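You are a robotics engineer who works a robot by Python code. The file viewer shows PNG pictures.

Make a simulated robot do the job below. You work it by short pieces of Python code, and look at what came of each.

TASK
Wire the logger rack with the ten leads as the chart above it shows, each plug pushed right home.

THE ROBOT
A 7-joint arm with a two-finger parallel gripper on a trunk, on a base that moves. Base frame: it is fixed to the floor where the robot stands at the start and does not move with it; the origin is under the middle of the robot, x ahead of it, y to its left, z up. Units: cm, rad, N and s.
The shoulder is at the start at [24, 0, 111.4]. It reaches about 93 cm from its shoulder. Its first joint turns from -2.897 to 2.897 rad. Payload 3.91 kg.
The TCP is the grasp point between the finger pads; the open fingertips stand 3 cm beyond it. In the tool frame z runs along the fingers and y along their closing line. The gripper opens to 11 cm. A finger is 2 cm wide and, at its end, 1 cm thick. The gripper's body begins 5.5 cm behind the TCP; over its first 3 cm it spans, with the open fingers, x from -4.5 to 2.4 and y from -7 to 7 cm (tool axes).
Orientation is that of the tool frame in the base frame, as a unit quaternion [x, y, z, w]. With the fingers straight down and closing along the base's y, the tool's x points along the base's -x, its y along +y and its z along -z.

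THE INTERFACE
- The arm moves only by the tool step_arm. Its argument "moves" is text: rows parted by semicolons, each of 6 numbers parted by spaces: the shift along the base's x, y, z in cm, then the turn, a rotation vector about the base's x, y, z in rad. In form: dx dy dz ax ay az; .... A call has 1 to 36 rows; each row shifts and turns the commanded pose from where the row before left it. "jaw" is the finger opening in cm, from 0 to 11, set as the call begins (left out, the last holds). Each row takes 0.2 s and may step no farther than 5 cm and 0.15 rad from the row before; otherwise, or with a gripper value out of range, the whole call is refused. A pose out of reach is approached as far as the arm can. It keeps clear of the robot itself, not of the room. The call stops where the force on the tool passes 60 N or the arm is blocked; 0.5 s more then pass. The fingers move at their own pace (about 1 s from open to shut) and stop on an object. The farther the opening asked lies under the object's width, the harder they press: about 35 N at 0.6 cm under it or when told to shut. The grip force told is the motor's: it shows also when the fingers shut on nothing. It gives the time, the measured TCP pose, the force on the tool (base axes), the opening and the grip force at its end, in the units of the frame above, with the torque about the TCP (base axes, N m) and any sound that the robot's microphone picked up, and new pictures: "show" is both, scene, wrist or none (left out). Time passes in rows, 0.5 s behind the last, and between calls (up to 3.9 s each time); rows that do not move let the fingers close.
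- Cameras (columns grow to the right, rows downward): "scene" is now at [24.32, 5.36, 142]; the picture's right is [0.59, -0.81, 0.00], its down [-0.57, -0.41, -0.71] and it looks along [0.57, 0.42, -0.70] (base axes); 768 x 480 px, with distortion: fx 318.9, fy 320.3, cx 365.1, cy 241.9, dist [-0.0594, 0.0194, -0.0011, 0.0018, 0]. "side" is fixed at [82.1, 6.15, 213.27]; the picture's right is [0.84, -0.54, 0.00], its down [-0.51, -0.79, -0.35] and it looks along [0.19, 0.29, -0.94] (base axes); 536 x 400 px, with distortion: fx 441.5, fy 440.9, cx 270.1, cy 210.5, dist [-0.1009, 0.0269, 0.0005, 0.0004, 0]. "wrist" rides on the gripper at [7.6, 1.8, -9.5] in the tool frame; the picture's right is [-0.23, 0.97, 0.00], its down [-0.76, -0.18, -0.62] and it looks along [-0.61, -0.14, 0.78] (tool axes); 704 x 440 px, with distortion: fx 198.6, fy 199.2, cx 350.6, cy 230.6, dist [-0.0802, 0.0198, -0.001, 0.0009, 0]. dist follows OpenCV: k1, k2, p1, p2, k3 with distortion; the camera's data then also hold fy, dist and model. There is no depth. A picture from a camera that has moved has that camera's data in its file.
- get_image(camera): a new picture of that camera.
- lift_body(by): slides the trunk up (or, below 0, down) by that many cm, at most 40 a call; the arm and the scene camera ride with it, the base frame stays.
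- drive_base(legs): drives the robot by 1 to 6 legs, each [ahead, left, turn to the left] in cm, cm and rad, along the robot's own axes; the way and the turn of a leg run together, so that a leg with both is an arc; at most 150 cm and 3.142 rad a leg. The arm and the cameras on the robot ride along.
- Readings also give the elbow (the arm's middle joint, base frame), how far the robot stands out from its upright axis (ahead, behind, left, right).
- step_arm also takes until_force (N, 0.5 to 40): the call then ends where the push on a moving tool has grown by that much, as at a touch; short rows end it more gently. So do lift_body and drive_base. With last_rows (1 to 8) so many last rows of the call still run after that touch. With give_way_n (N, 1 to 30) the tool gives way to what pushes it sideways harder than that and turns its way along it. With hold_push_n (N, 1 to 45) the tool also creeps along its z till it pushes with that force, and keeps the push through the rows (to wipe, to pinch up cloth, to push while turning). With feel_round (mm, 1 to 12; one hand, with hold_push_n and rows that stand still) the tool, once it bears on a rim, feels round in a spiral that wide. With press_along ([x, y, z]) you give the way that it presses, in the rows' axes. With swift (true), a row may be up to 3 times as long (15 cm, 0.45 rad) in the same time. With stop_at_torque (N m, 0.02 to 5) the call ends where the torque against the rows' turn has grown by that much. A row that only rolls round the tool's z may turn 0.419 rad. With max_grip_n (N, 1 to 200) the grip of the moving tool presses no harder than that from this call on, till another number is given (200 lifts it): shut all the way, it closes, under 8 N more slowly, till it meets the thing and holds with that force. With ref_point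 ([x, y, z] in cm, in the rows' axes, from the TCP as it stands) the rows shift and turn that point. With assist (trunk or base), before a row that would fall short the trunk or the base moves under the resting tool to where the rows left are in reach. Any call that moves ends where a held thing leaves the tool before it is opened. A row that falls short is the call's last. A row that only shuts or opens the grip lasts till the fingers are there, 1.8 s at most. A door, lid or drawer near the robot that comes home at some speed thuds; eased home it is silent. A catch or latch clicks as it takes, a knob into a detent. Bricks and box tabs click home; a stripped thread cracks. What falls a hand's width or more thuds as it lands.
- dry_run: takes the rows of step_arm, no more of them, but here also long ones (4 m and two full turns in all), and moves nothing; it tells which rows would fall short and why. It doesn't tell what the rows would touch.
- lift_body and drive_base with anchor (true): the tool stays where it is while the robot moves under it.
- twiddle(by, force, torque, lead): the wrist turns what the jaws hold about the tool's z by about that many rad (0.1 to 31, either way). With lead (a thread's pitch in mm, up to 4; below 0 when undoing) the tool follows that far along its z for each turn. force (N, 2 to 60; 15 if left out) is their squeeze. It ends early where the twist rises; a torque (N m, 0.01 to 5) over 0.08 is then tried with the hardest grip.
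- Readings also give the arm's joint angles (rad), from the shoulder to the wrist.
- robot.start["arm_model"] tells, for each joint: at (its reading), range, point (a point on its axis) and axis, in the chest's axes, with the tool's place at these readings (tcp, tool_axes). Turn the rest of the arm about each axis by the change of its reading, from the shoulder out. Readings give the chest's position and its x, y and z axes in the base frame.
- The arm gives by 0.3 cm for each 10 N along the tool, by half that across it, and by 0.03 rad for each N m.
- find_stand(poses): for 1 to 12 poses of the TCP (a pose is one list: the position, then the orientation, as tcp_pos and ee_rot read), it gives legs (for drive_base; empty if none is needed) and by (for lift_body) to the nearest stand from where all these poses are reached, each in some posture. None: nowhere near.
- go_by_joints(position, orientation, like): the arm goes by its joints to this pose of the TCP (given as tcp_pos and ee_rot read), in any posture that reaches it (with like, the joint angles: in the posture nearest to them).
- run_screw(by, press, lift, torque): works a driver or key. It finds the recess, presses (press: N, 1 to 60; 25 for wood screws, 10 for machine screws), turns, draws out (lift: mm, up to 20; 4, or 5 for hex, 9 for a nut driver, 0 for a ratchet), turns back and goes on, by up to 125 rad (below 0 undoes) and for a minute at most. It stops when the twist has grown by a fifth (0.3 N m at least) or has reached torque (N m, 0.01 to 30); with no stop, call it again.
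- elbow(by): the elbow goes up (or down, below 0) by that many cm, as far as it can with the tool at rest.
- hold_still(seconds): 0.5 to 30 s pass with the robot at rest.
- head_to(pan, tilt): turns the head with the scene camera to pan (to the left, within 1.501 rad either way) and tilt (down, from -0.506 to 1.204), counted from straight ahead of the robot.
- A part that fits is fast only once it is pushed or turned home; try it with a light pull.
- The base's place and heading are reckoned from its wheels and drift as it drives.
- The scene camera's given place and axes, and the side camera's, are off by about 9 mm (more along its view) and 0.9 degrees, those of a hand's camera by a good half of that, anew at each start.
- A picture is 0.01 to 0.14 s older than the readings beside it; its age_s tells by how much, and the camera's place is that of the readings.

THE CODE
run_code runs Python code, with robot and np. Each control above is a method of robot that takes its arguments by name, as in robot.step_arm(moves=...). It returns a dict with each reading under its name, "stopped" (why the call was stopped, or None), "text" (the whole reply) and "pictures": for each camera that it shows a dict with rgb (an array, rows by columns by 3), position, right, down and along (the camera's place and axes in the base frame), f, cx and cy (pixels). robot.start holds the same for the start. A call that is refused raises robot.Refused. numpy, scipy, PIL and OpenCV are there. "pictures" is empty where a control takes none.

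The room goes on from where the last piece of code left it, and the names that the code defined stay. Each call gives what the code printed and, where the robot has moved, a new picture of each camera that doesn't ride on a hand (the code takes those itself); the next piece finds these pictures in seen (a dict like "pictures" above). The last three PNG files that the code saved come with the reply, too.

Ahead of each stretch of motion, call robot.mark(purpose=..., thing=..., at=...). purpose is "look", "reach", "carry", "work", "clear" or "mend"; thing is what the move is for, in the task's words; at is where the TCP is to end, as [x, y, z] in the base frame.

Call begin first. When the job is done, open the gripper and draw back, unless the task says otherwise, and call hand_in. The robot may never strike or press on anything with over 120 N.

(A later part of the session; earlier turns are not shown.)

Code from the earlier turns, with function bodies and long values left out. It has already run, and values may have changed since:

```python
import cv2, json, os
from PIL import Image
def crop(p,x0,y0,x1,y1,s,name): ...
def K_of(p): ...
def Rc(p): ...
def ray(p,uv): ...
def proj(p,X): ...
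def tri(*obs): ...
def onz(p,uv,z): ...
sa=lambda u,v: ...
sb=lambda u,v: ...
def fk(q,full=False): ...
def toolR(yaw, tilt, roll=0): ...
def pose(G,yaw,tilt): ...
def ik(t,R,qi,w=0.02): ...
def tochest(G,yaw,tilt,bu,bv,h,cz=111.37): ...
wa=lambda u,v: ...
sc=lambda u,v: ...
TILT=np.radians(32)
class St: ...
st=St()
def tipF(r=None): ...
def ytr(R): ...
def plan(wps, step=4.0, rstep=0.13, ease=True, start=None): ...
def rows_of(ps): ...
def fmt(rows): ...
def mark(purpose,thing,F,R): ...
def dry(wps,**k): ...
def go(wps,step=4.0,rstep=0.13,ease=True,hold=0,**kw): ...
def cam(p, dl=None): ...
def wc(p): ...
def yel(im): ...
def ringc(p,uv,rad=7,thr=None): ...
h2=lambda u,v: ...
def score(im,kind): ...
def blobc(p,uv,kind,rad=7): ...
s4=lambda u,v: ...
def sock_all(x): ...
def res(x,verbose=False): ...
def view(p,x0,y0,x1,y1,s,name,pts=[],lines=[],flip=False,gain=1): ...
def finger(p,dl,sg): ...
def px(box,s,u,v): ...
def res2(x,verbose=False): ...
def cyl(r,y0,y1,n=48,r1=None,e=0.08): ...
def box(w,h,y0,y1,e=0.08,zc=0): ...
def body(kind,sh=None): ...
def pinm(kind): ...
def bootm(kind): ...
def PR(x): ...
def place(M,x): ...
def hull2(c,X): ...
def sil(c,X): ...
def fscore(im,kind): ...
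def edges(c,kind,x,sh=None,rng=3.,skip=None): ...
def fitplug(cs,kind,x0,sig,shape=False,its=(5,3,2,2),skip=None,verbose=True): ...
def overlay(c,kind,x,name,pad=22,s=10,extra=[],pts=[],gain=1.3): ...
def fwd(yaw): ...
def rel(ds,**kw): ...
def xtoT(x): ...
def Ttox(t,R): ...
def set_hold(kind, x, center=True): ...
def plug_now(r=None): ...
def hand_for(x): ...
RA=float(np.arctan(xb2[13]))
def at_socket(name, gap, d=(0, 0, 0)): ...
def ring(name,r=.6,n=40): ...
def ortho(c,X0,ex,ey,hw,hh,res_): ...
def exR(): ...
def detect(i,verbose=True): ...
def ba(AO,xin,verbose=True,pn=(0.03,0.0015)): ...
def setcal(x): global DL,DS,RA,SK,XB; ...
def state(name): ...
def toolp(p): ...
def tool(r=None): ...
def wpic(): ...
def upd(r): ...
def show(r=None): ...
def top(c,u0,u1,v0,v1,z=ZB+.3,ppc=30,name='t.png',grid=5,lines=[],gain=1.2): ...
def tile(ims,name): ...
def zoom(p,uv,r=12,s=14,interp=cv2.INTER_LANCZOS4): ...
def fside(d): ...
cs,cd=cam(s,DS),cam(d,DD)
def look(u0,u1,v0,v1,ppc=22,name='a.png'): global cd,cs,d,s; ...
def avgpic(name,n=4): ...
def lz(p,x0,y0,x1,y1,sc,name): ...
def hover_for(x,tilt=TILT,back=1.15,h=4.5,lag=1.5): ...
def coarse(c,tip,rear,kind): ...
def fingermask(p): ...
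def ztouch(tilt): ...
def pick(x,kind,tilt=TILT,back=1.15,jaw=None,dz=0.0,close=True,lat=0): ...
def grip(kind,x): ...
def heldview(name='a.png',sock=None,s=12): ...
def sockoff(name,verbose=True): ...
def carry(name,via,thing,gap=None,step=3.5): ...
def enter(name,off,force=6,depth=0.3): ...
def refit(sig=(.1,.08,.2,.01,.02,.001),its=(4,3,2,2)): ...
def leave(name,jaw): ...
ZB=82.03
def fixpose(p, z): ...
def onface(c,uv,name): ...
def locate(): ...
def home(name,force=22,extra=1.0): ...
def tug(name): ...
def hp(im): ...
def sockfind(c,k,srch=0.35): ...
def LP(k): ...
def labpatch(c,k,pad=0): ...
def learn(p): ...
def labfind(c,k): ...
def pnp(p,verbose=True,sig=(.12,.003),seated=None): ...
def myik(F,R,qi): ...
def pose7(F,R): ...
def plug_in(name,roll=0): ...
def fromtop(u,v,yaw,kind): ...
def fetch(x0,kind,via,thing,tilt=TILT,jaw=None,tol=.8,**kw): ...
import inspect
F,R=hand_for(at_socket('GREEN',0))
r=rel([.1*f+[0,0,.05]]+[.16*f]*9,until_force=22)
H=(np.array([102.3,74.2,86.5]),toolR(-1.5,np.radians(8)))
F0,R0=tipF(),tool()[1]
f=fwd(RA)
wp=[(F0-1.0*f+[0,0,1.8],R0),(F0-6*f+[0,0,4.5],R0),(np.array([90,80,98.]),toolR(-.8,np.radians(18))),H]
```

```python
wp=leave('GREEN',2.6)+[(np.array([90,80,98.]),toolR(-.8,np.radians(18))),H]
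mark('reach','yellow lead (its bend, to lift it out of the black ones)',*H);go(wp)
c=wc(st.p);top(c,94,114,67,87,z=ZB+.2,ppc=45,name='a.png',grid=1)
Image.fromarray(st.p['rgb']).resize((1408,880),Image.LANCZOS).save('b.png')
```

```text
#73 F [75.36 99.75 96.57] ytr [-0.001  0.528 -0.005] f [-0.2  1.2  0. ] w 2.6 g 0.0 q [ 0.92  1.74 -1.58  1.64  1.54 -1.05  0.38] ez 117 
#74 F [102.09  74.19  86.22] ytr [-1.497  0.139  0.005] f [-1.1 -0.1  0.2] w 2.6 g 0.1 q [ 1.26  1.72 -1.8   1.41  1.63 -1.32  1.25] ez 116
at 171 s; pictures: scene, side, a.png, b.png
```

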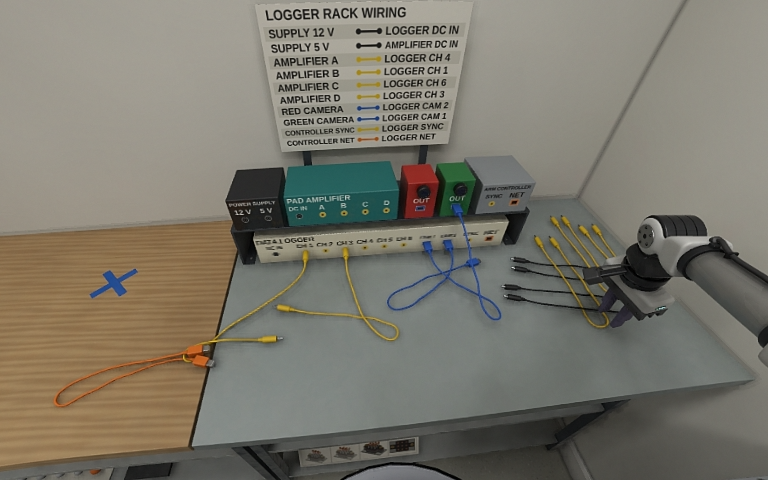

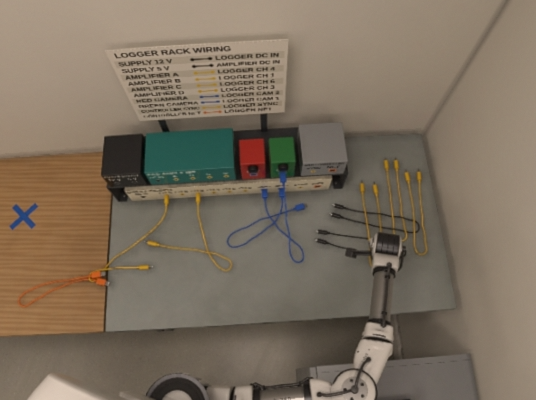

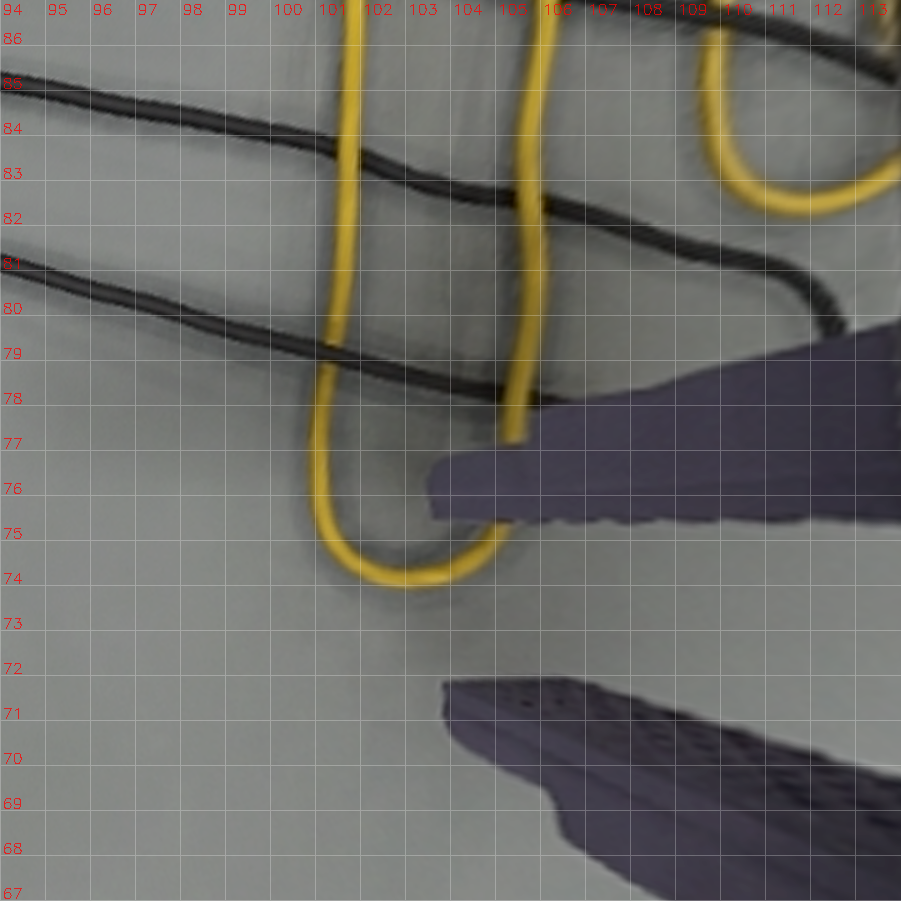

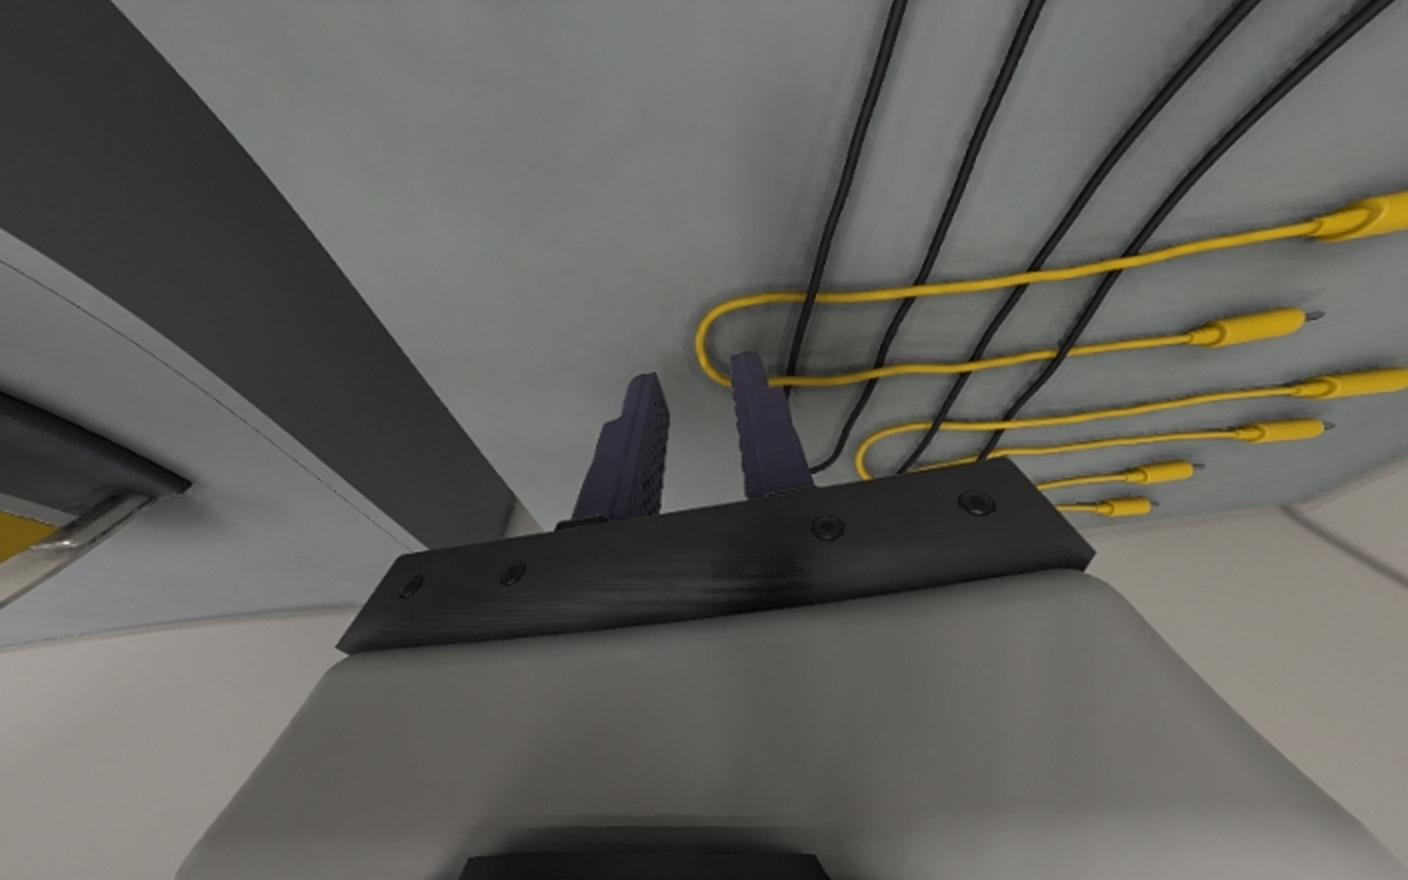

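```python
Rg=toolR(-1.54,np.radians(6));G=np.array([103.1,74.35,82.13])
mark('reach','yellow lead',G,Rg)
go([(G+[0,0,1.8],Rg),(G,Rg)],step=1.2,until_force=4)
rel([[0,0,0]],jaw=0)
if st.r['grasp_force']<25: rel([[0,0,0]])
if st.r['width']>0.15:
    E=np.array([102.5,68,100.]);mark('carry','yellow lead (lift it out of the black ones)',E,Rg)
    go([(G+[0,-2,3],Rg),(np.array([103,68.5,91.]),Rg),(E,Rg)],step=2.5)
s=avgpic('scene',2);crop(s,480,190,700,370,6,'a.png')
Image.fromarray(st.p['rgb']).resize((1408,880),Image.LANCZOS).save('b.png')
```

```text
#75 F [103.23  74.31  82.41] ytr [-1.535  0.105 -0.006] f [ 0.7 -0.5  0.2] w 2.6 g 0.0 q [ 1.21  1.66 -1.84  1.3   1.64 -1.31  1.23] ez 114 
#76 F [103.24  74.31  82.41] ytr [-1.535  0.105 -0.005] f [-0.   0.2  0.3] w 0.3 g 34.8 q [ 1.21  1.66 -1.84  1.3   1.64 -1.31  1.23] ez 114 
#77 F [102.43  68.13  99.96] ytr [-1.543  0.104  0.003] f [-0.6  0.5 -0.7] w 0.3 g 35.0 q [ 1.42  1.91 -1.64  1.45  1.82 -1.51  1.18] ez 123
at 177 s; pictures: scene, side, a.png, b.png
```

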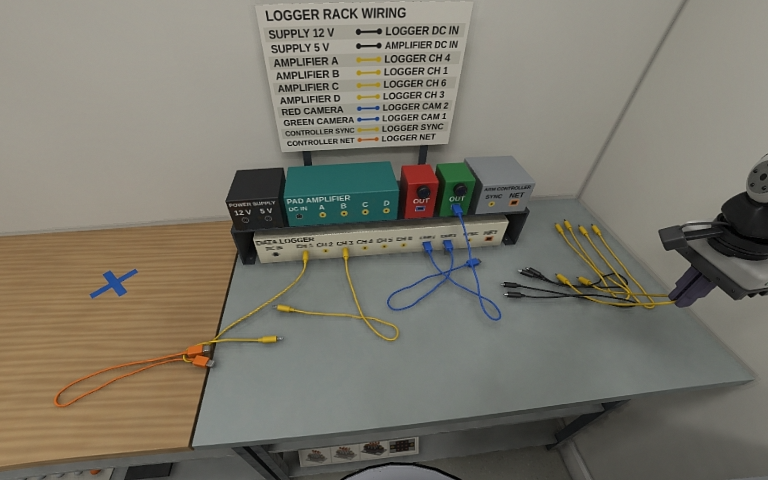

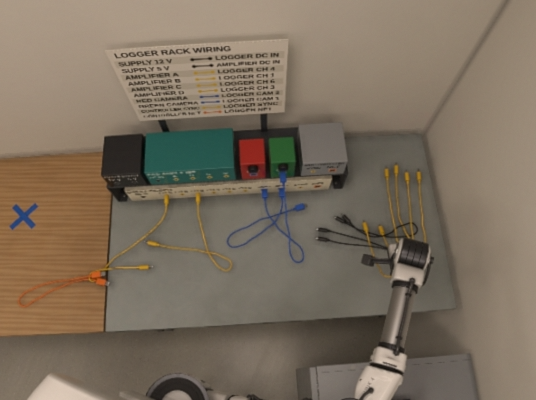

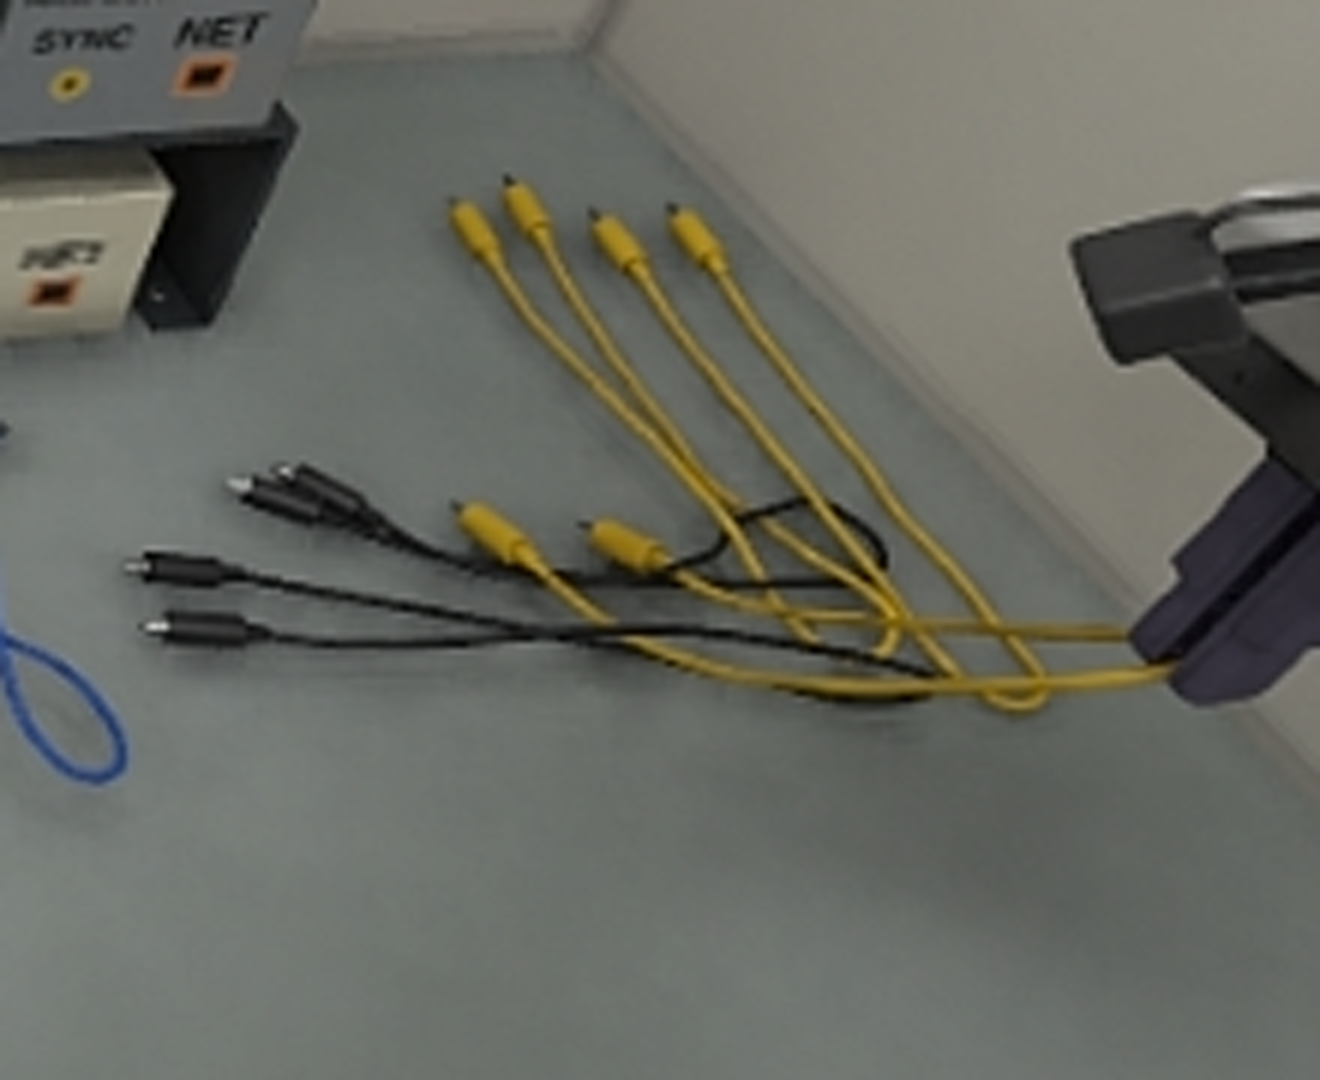

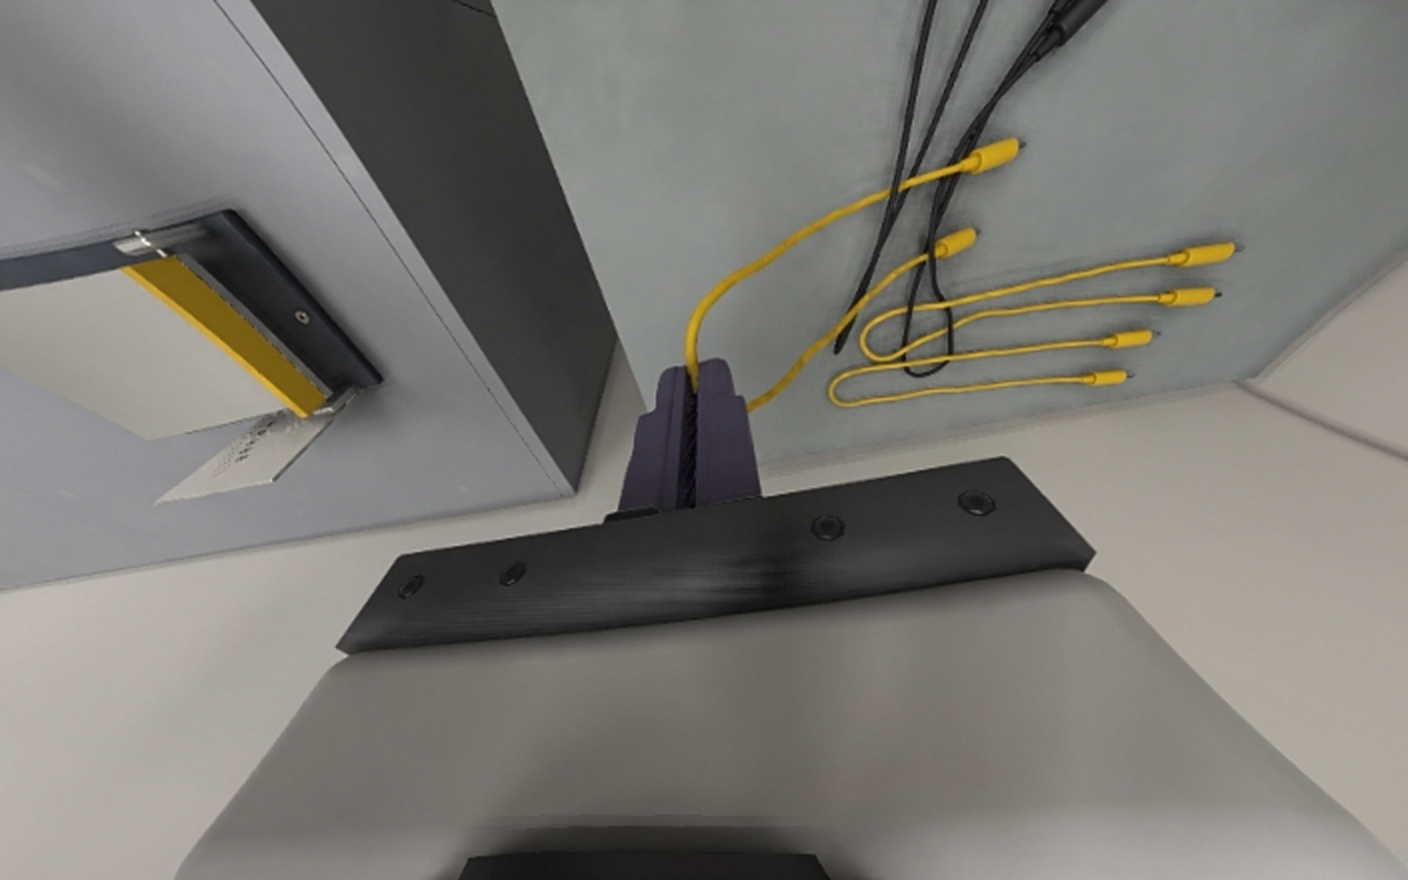

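```python
E=np.array([102.5,75,112.]);mark('carry','yellow lead (lift it out of the black ones)',E,Rg)
go([(E,Rg)],step=2.5)
s=avgpic('scene',2);crop(s,480,140,760,370,5,'a.png')
Image.fromarray(st.p['rgb']).resize((1408,880),Image.LANCZOS).save('b.png')
```

```text
#78 F [102.5   74.95 112.09] ytr [-1.546  0.107  0.004] f [-0.5 -0.1 -0.6] w 0.3 g 34.8 q [ 1.15  2.   -1.54  1.07  1.84 -1.75  1.1 ] ez 126
at 181 s; pictures: scene, side, a.png, b.png
```

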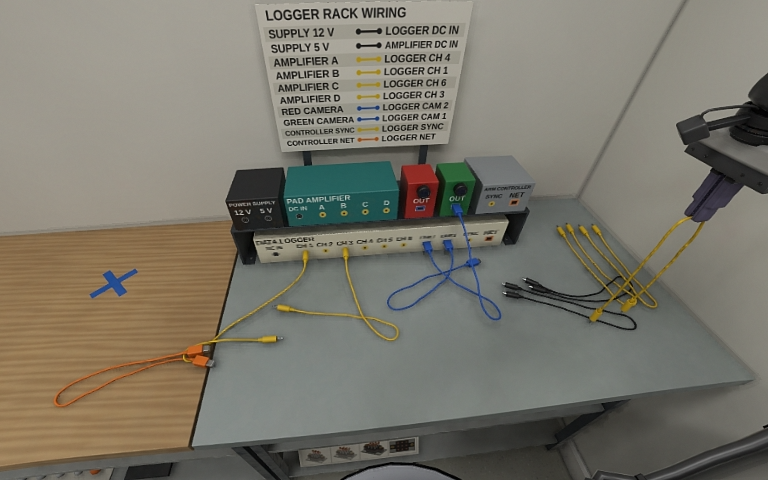

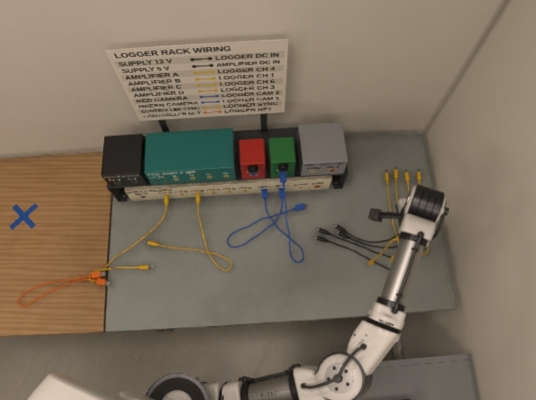

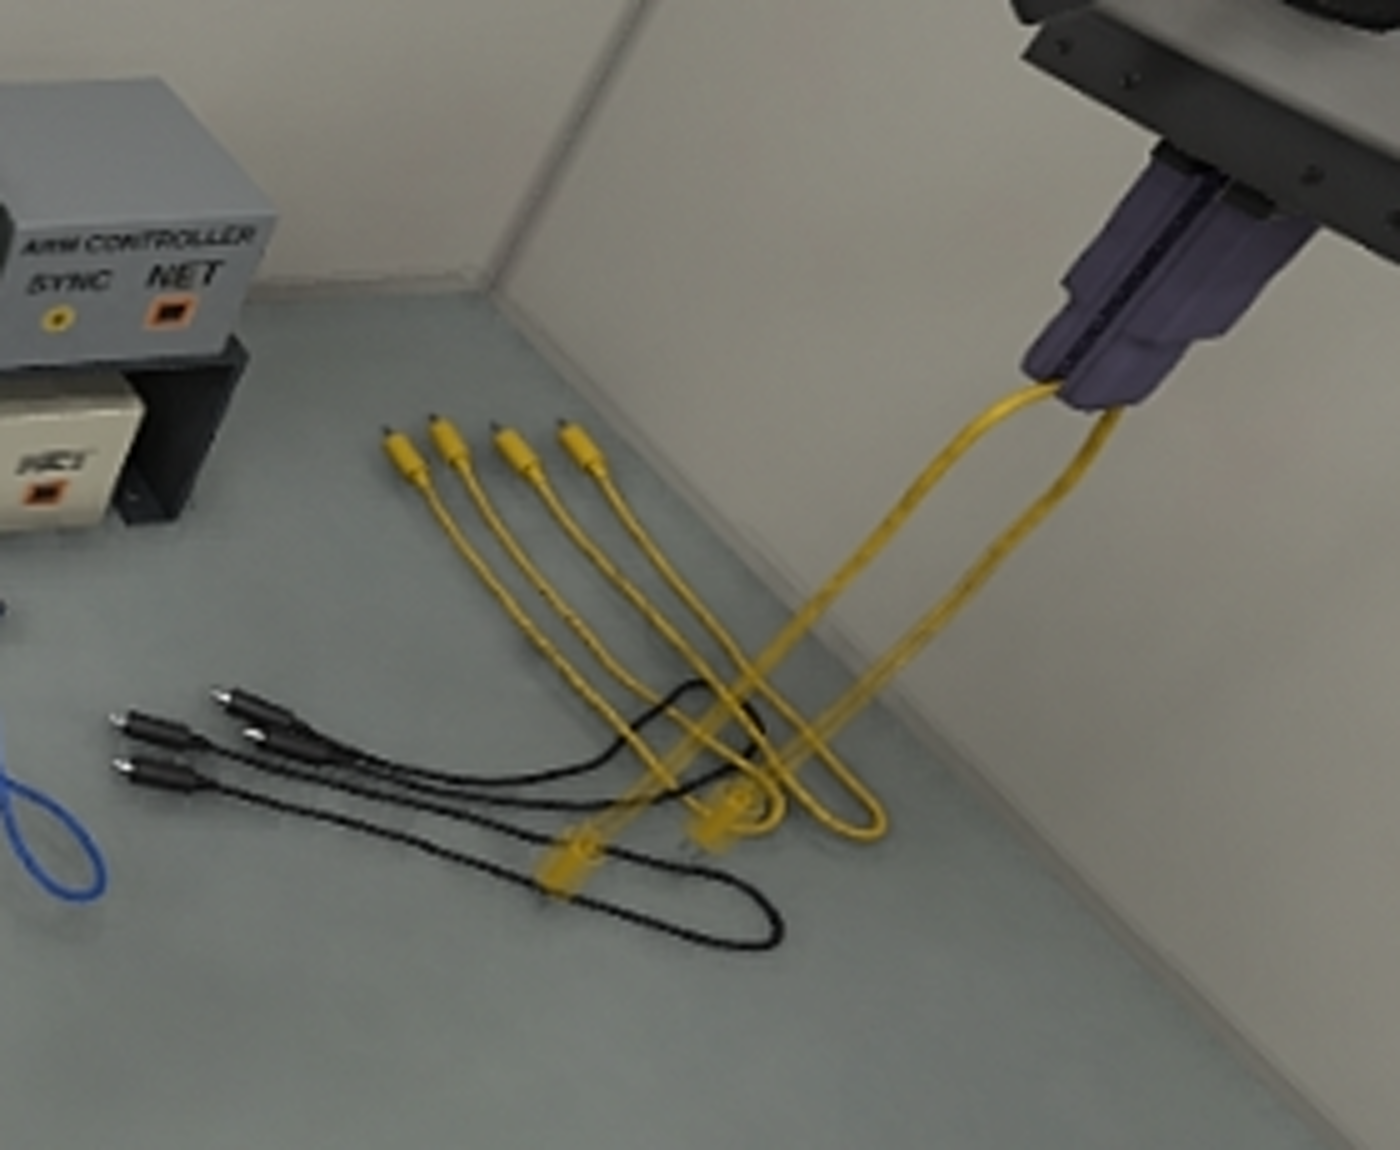

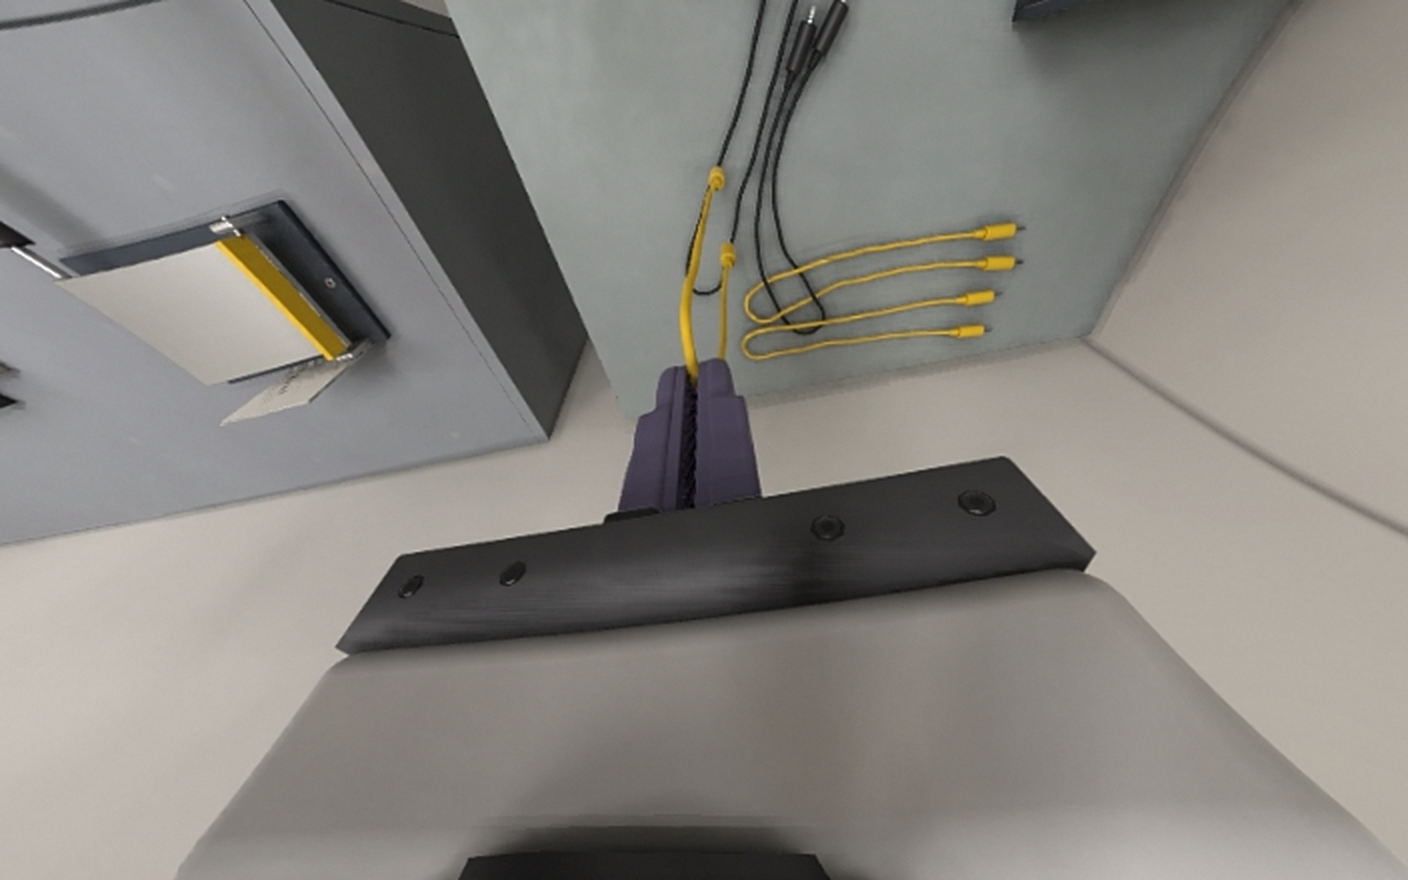

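```python
Rl=toolR(0,np.radians(6));E=np.array([84.5,67.8,82.5])
wp=[(np.array([92,69,114.5]),toolR(-1.1,np.radians(6))),(np.array([66,67.8,114.]),toolR(-.1,np.radians(6))),(np.array([58,67.8,111.]),Rl),(np.array([67,67.8,103.5]),Rl),(np.array([77.5,67.8,92.5]),Rl),(E+[-1,0,1.6],Rl),(E,Rl)]
t=dry(wp,step=3.6);print(t,len(plan(wp,3.6)))
if t=='every row is in reach':
    mark('carry','yellow lead (lay it out in front of the rack)',E,Rl);go(wp,step=3.6)
look(40,100,58,102,ppc=22,name='a.png')
```

```text
every row is in reach 27
#79 F [84.41 67.54 82.31] ytr [0.007 0.104 0.001] f [0.2 0.5 0.2] w 0.29 g 34.5 q [ 1.59  1.45 -1.67  2.06  1.41 -1.44  0.08] ez 108
at 187 s; pictures: scene, side, a.png
```

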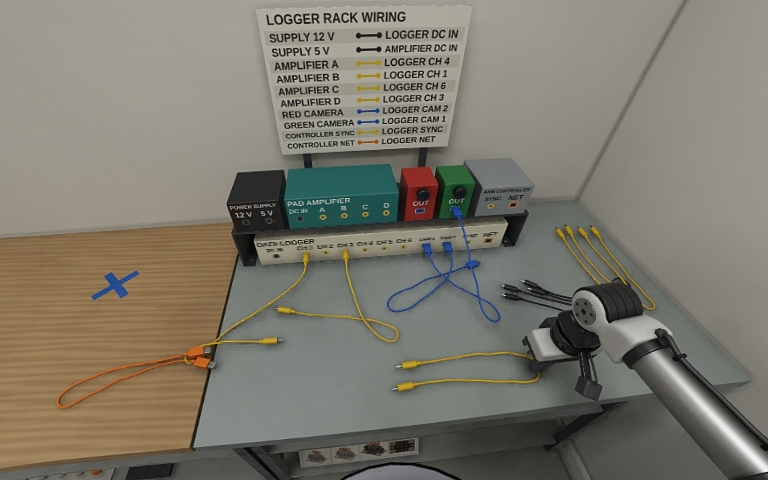

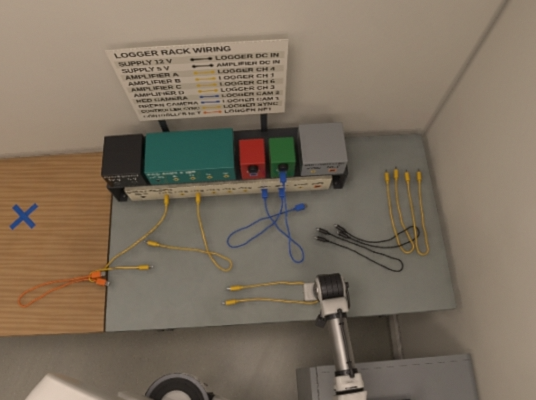

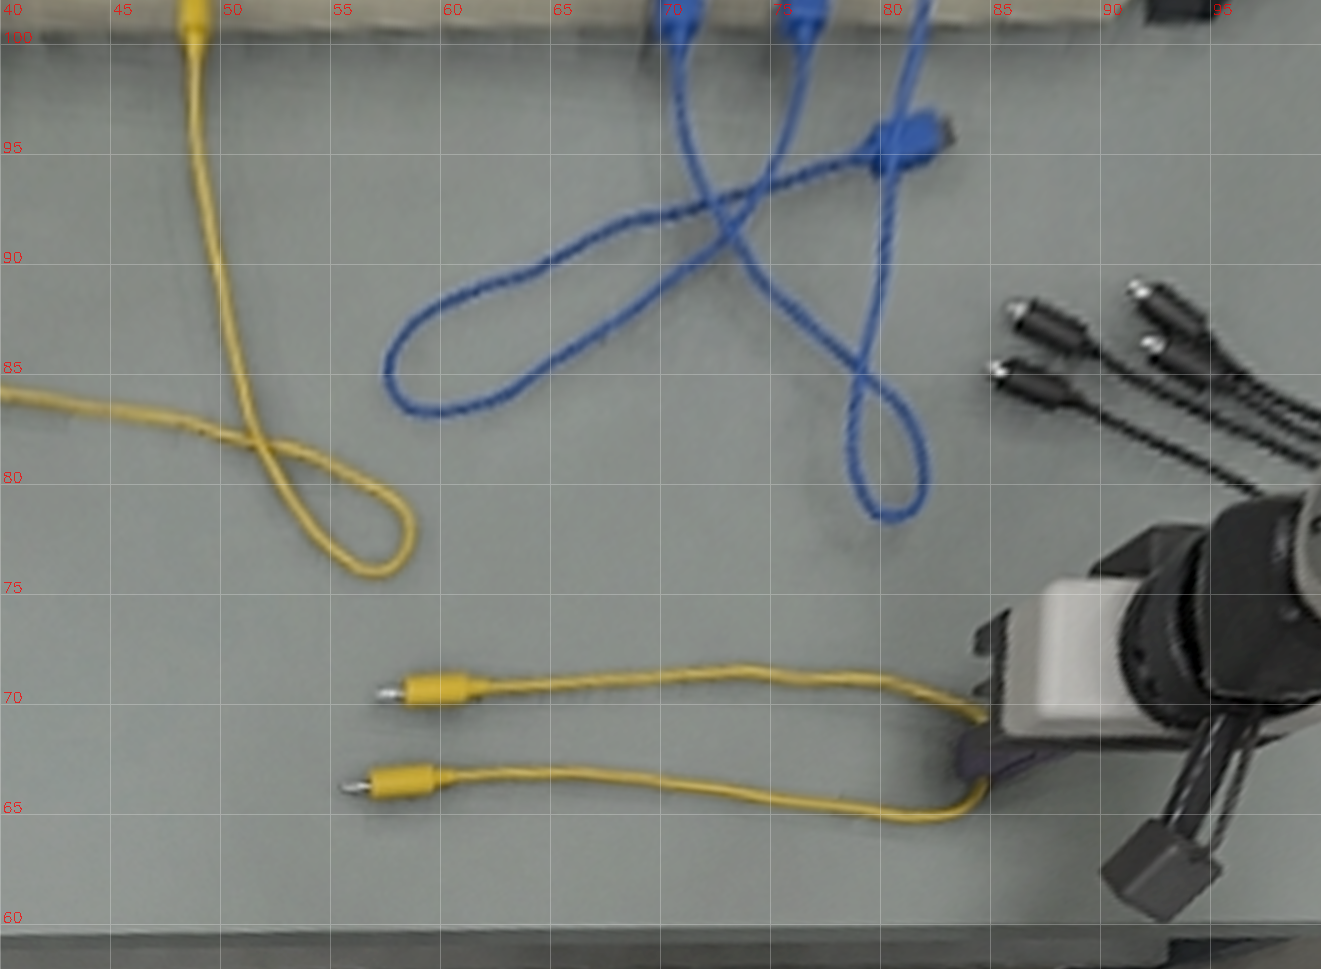

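```python
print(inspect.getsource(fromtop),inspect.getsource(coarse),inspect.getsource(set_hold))
mark('clear','yellow lead',tipF()+[0,0,4],Rl);rel([[0,0,0]],jaw=2.4)
x0=fromtop(59.8,70.65,1.6,'y');print(x0)
F0=tipF()
x=fetch(x0,'y',[(F0+[0,0,3.5],Rl),(F0+[-5,0.5,6],toolR(.4,np.radians(12)))],'yellow plug for logger CH 4',jaw=2.7);print(x)
look(40,100,58,102,ppc=16,name='a.png')
```

```text
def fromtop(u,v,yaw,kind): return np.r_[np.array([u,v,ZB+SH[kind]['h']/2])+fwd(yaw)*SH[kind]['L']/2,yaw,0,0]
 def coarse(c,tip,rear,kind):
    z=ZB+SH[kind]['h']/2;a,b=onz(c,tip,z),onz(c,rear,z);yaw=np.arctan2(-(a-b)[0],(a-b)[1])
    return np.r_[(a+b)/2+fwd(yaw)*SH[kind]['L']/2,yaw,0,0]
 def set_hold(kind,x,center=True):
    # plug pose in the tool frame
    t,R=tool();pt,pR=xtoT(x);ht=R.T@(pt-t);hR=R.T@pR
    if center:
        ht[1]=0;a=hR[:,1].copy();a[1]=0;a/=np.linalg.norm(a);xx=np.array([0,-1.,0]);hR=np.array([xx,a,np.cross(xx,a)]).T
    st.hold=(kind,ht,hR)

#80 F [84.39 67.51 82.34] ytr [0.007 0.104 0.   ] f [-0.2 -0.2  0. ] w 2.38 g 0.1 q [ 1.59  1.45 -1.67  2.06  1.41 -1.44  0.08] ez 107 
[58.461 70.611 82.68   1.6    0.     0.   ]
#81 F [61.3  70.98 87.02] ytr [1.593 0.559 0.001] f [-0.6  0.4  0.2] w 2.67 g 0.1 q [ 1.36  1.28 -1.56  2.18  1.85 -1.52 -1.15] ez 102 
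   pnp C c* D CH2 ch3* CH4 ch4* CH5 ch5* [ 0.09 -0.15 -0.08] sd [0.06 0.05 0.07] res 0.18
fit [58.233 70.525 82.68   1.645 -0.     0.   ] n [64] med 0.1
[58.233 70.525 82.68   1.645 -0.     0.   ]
at 191 s; pictures: scene, side, b.png, a.png
```

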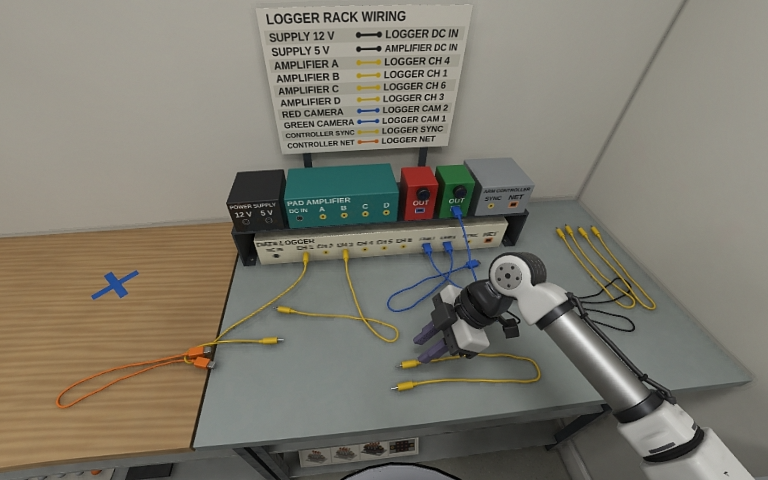

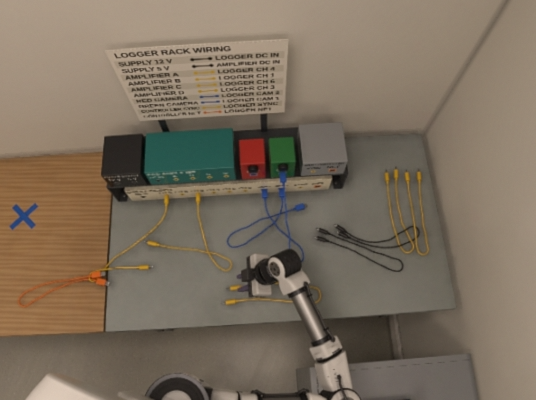

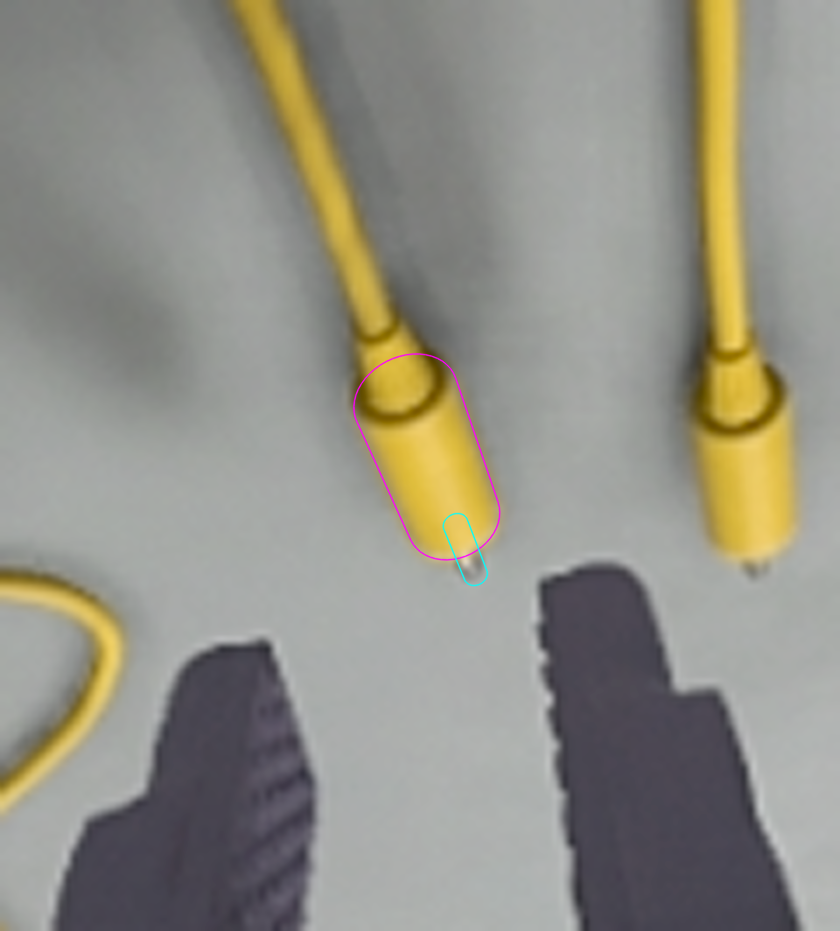

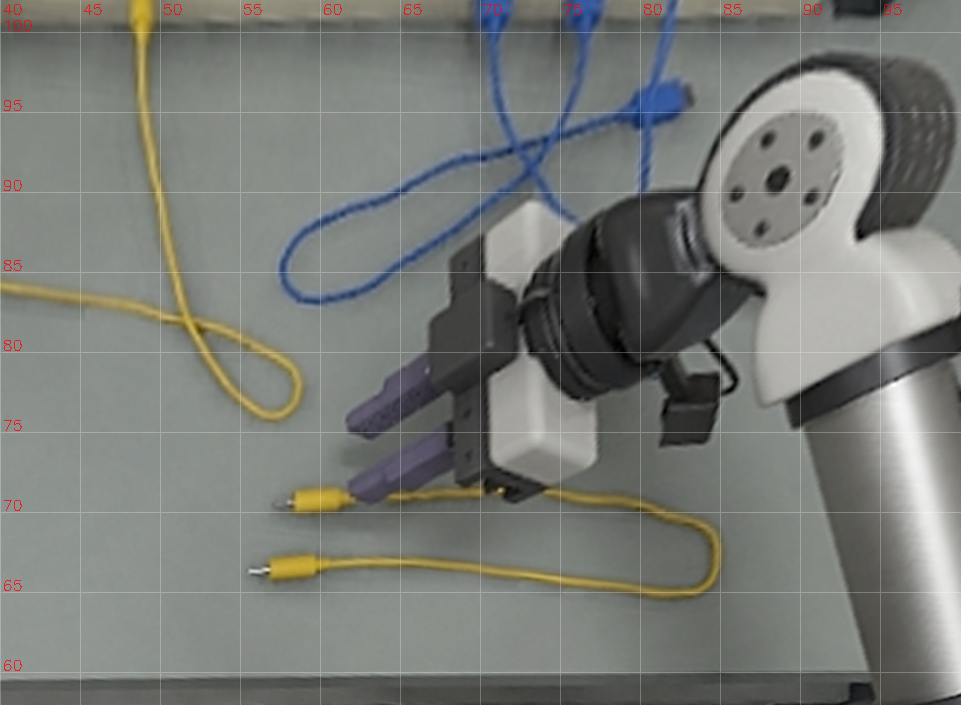

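```python
pick(x,'y')
F0=tipF();Rp=tool()[1]
carry('CH4',[(F0+[-.5,0.5,3],Rp),(np.array([55,83,88.]),toolR(.55,TILT)),(np.array([53.9,92,86.]),None)],'yellow lead')
locate();refit();state('CH4');heldview('a.png','CH4')
```

```text
#82 F [59.31 70.86 82.64] ytr [ 1.644  0.561 -0.001] f [0.2 0.3 0.6] w 2.67 g 0.1 q [ 1.35  1.22 -1.66  2.19  1.75 -1.49 -1.19] ez 99 
#83 F [59.34 70.85 82.65] ytr [ 1.644  0.56  -0.   ] f [-0.1 -0.1  0.4] w 1.12 g 35.0 q [ 1.35  1.23 -1.67  2.19  1.75 -1.48 -1.2 ] ez 100 
   hold [0.   1.12 0.03]
#84 F [54.06 97.21 85.04] ytr [0.01  0.558 0.002] f [ 0.4 -0.   0.1] w 1.12 g 34.8 q [ 0.7   1.21 -1.52  1.98  0.85 -1.37  0.84] ez 99 
   plug-socket: du 0.168 gap 2.478 dz 0.036 ang [ 0.001 -0.002  0.002]
   pnp ADC LDC ch1* CH2 ch2* ch3* CH6 ch6* cam1* cam2* LSYNC LNET [-0.13 -0.    0.05] sd [0.01 0.01 0.01] res 0.29
   refit delta [ 0.016 -0.002  0.012 -0.007  0.009  0.   ]
   plug-socket: du 0.052 gap 2.482 dz 0.093 ang [-0.005 -0.002  0.001]
at 198 s; pictures: scene, side, a.png
```

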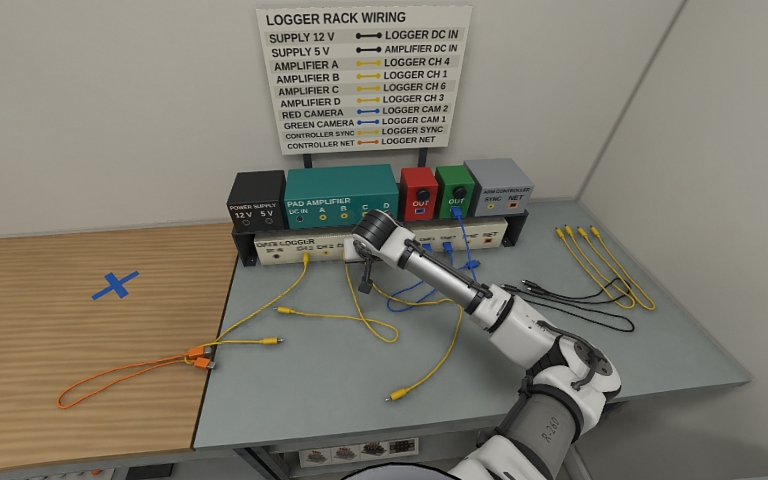

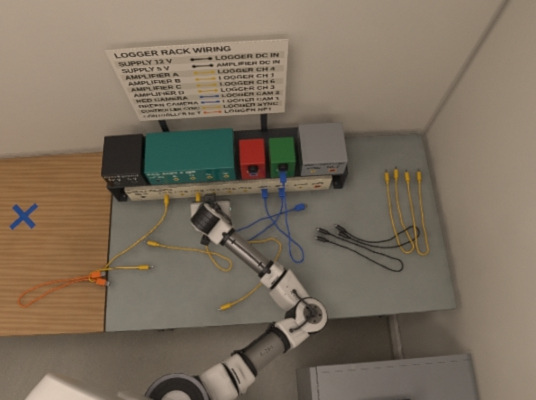

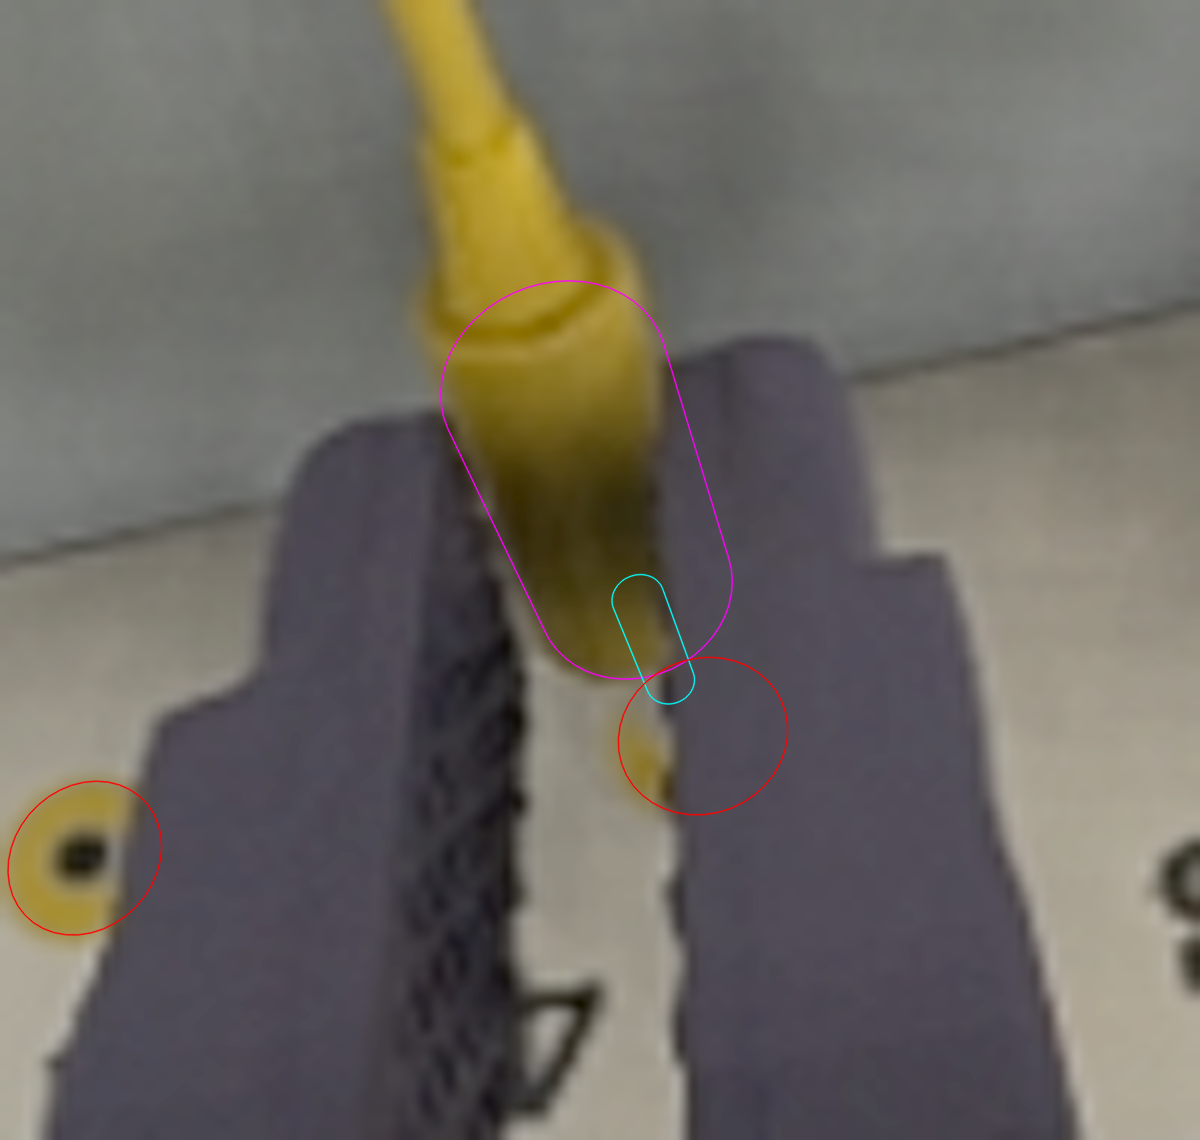

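```python
print(len(st.W))
ims=[cv2.resize(p['rgb'][150:245,305:385],None,fx=7,fy=7,interpolation=cv2.INTER_LANCZOS4) for p in st.W[-3:]]
Image.fromarray((255*(np.hstack(ims)/255.)**(1/1.4)).astype(np.uint8)).save('b.png')
h0=st.hold
refit(sig=(.05,.3,.3,.01,.2,.001),its=(8,6,4,3,2,2));state('CH4');heldview('a.png','CH4')
```

```text
85
   refit delta [ 0.025 -0.11   0.117  0.005  0.194 -0.   ]
   plug-socket: du 0.076 gap 2.592 dz 0.210 ang [0.    0.192 0.001]
at 198 s; pictures: b.png, a.png
```

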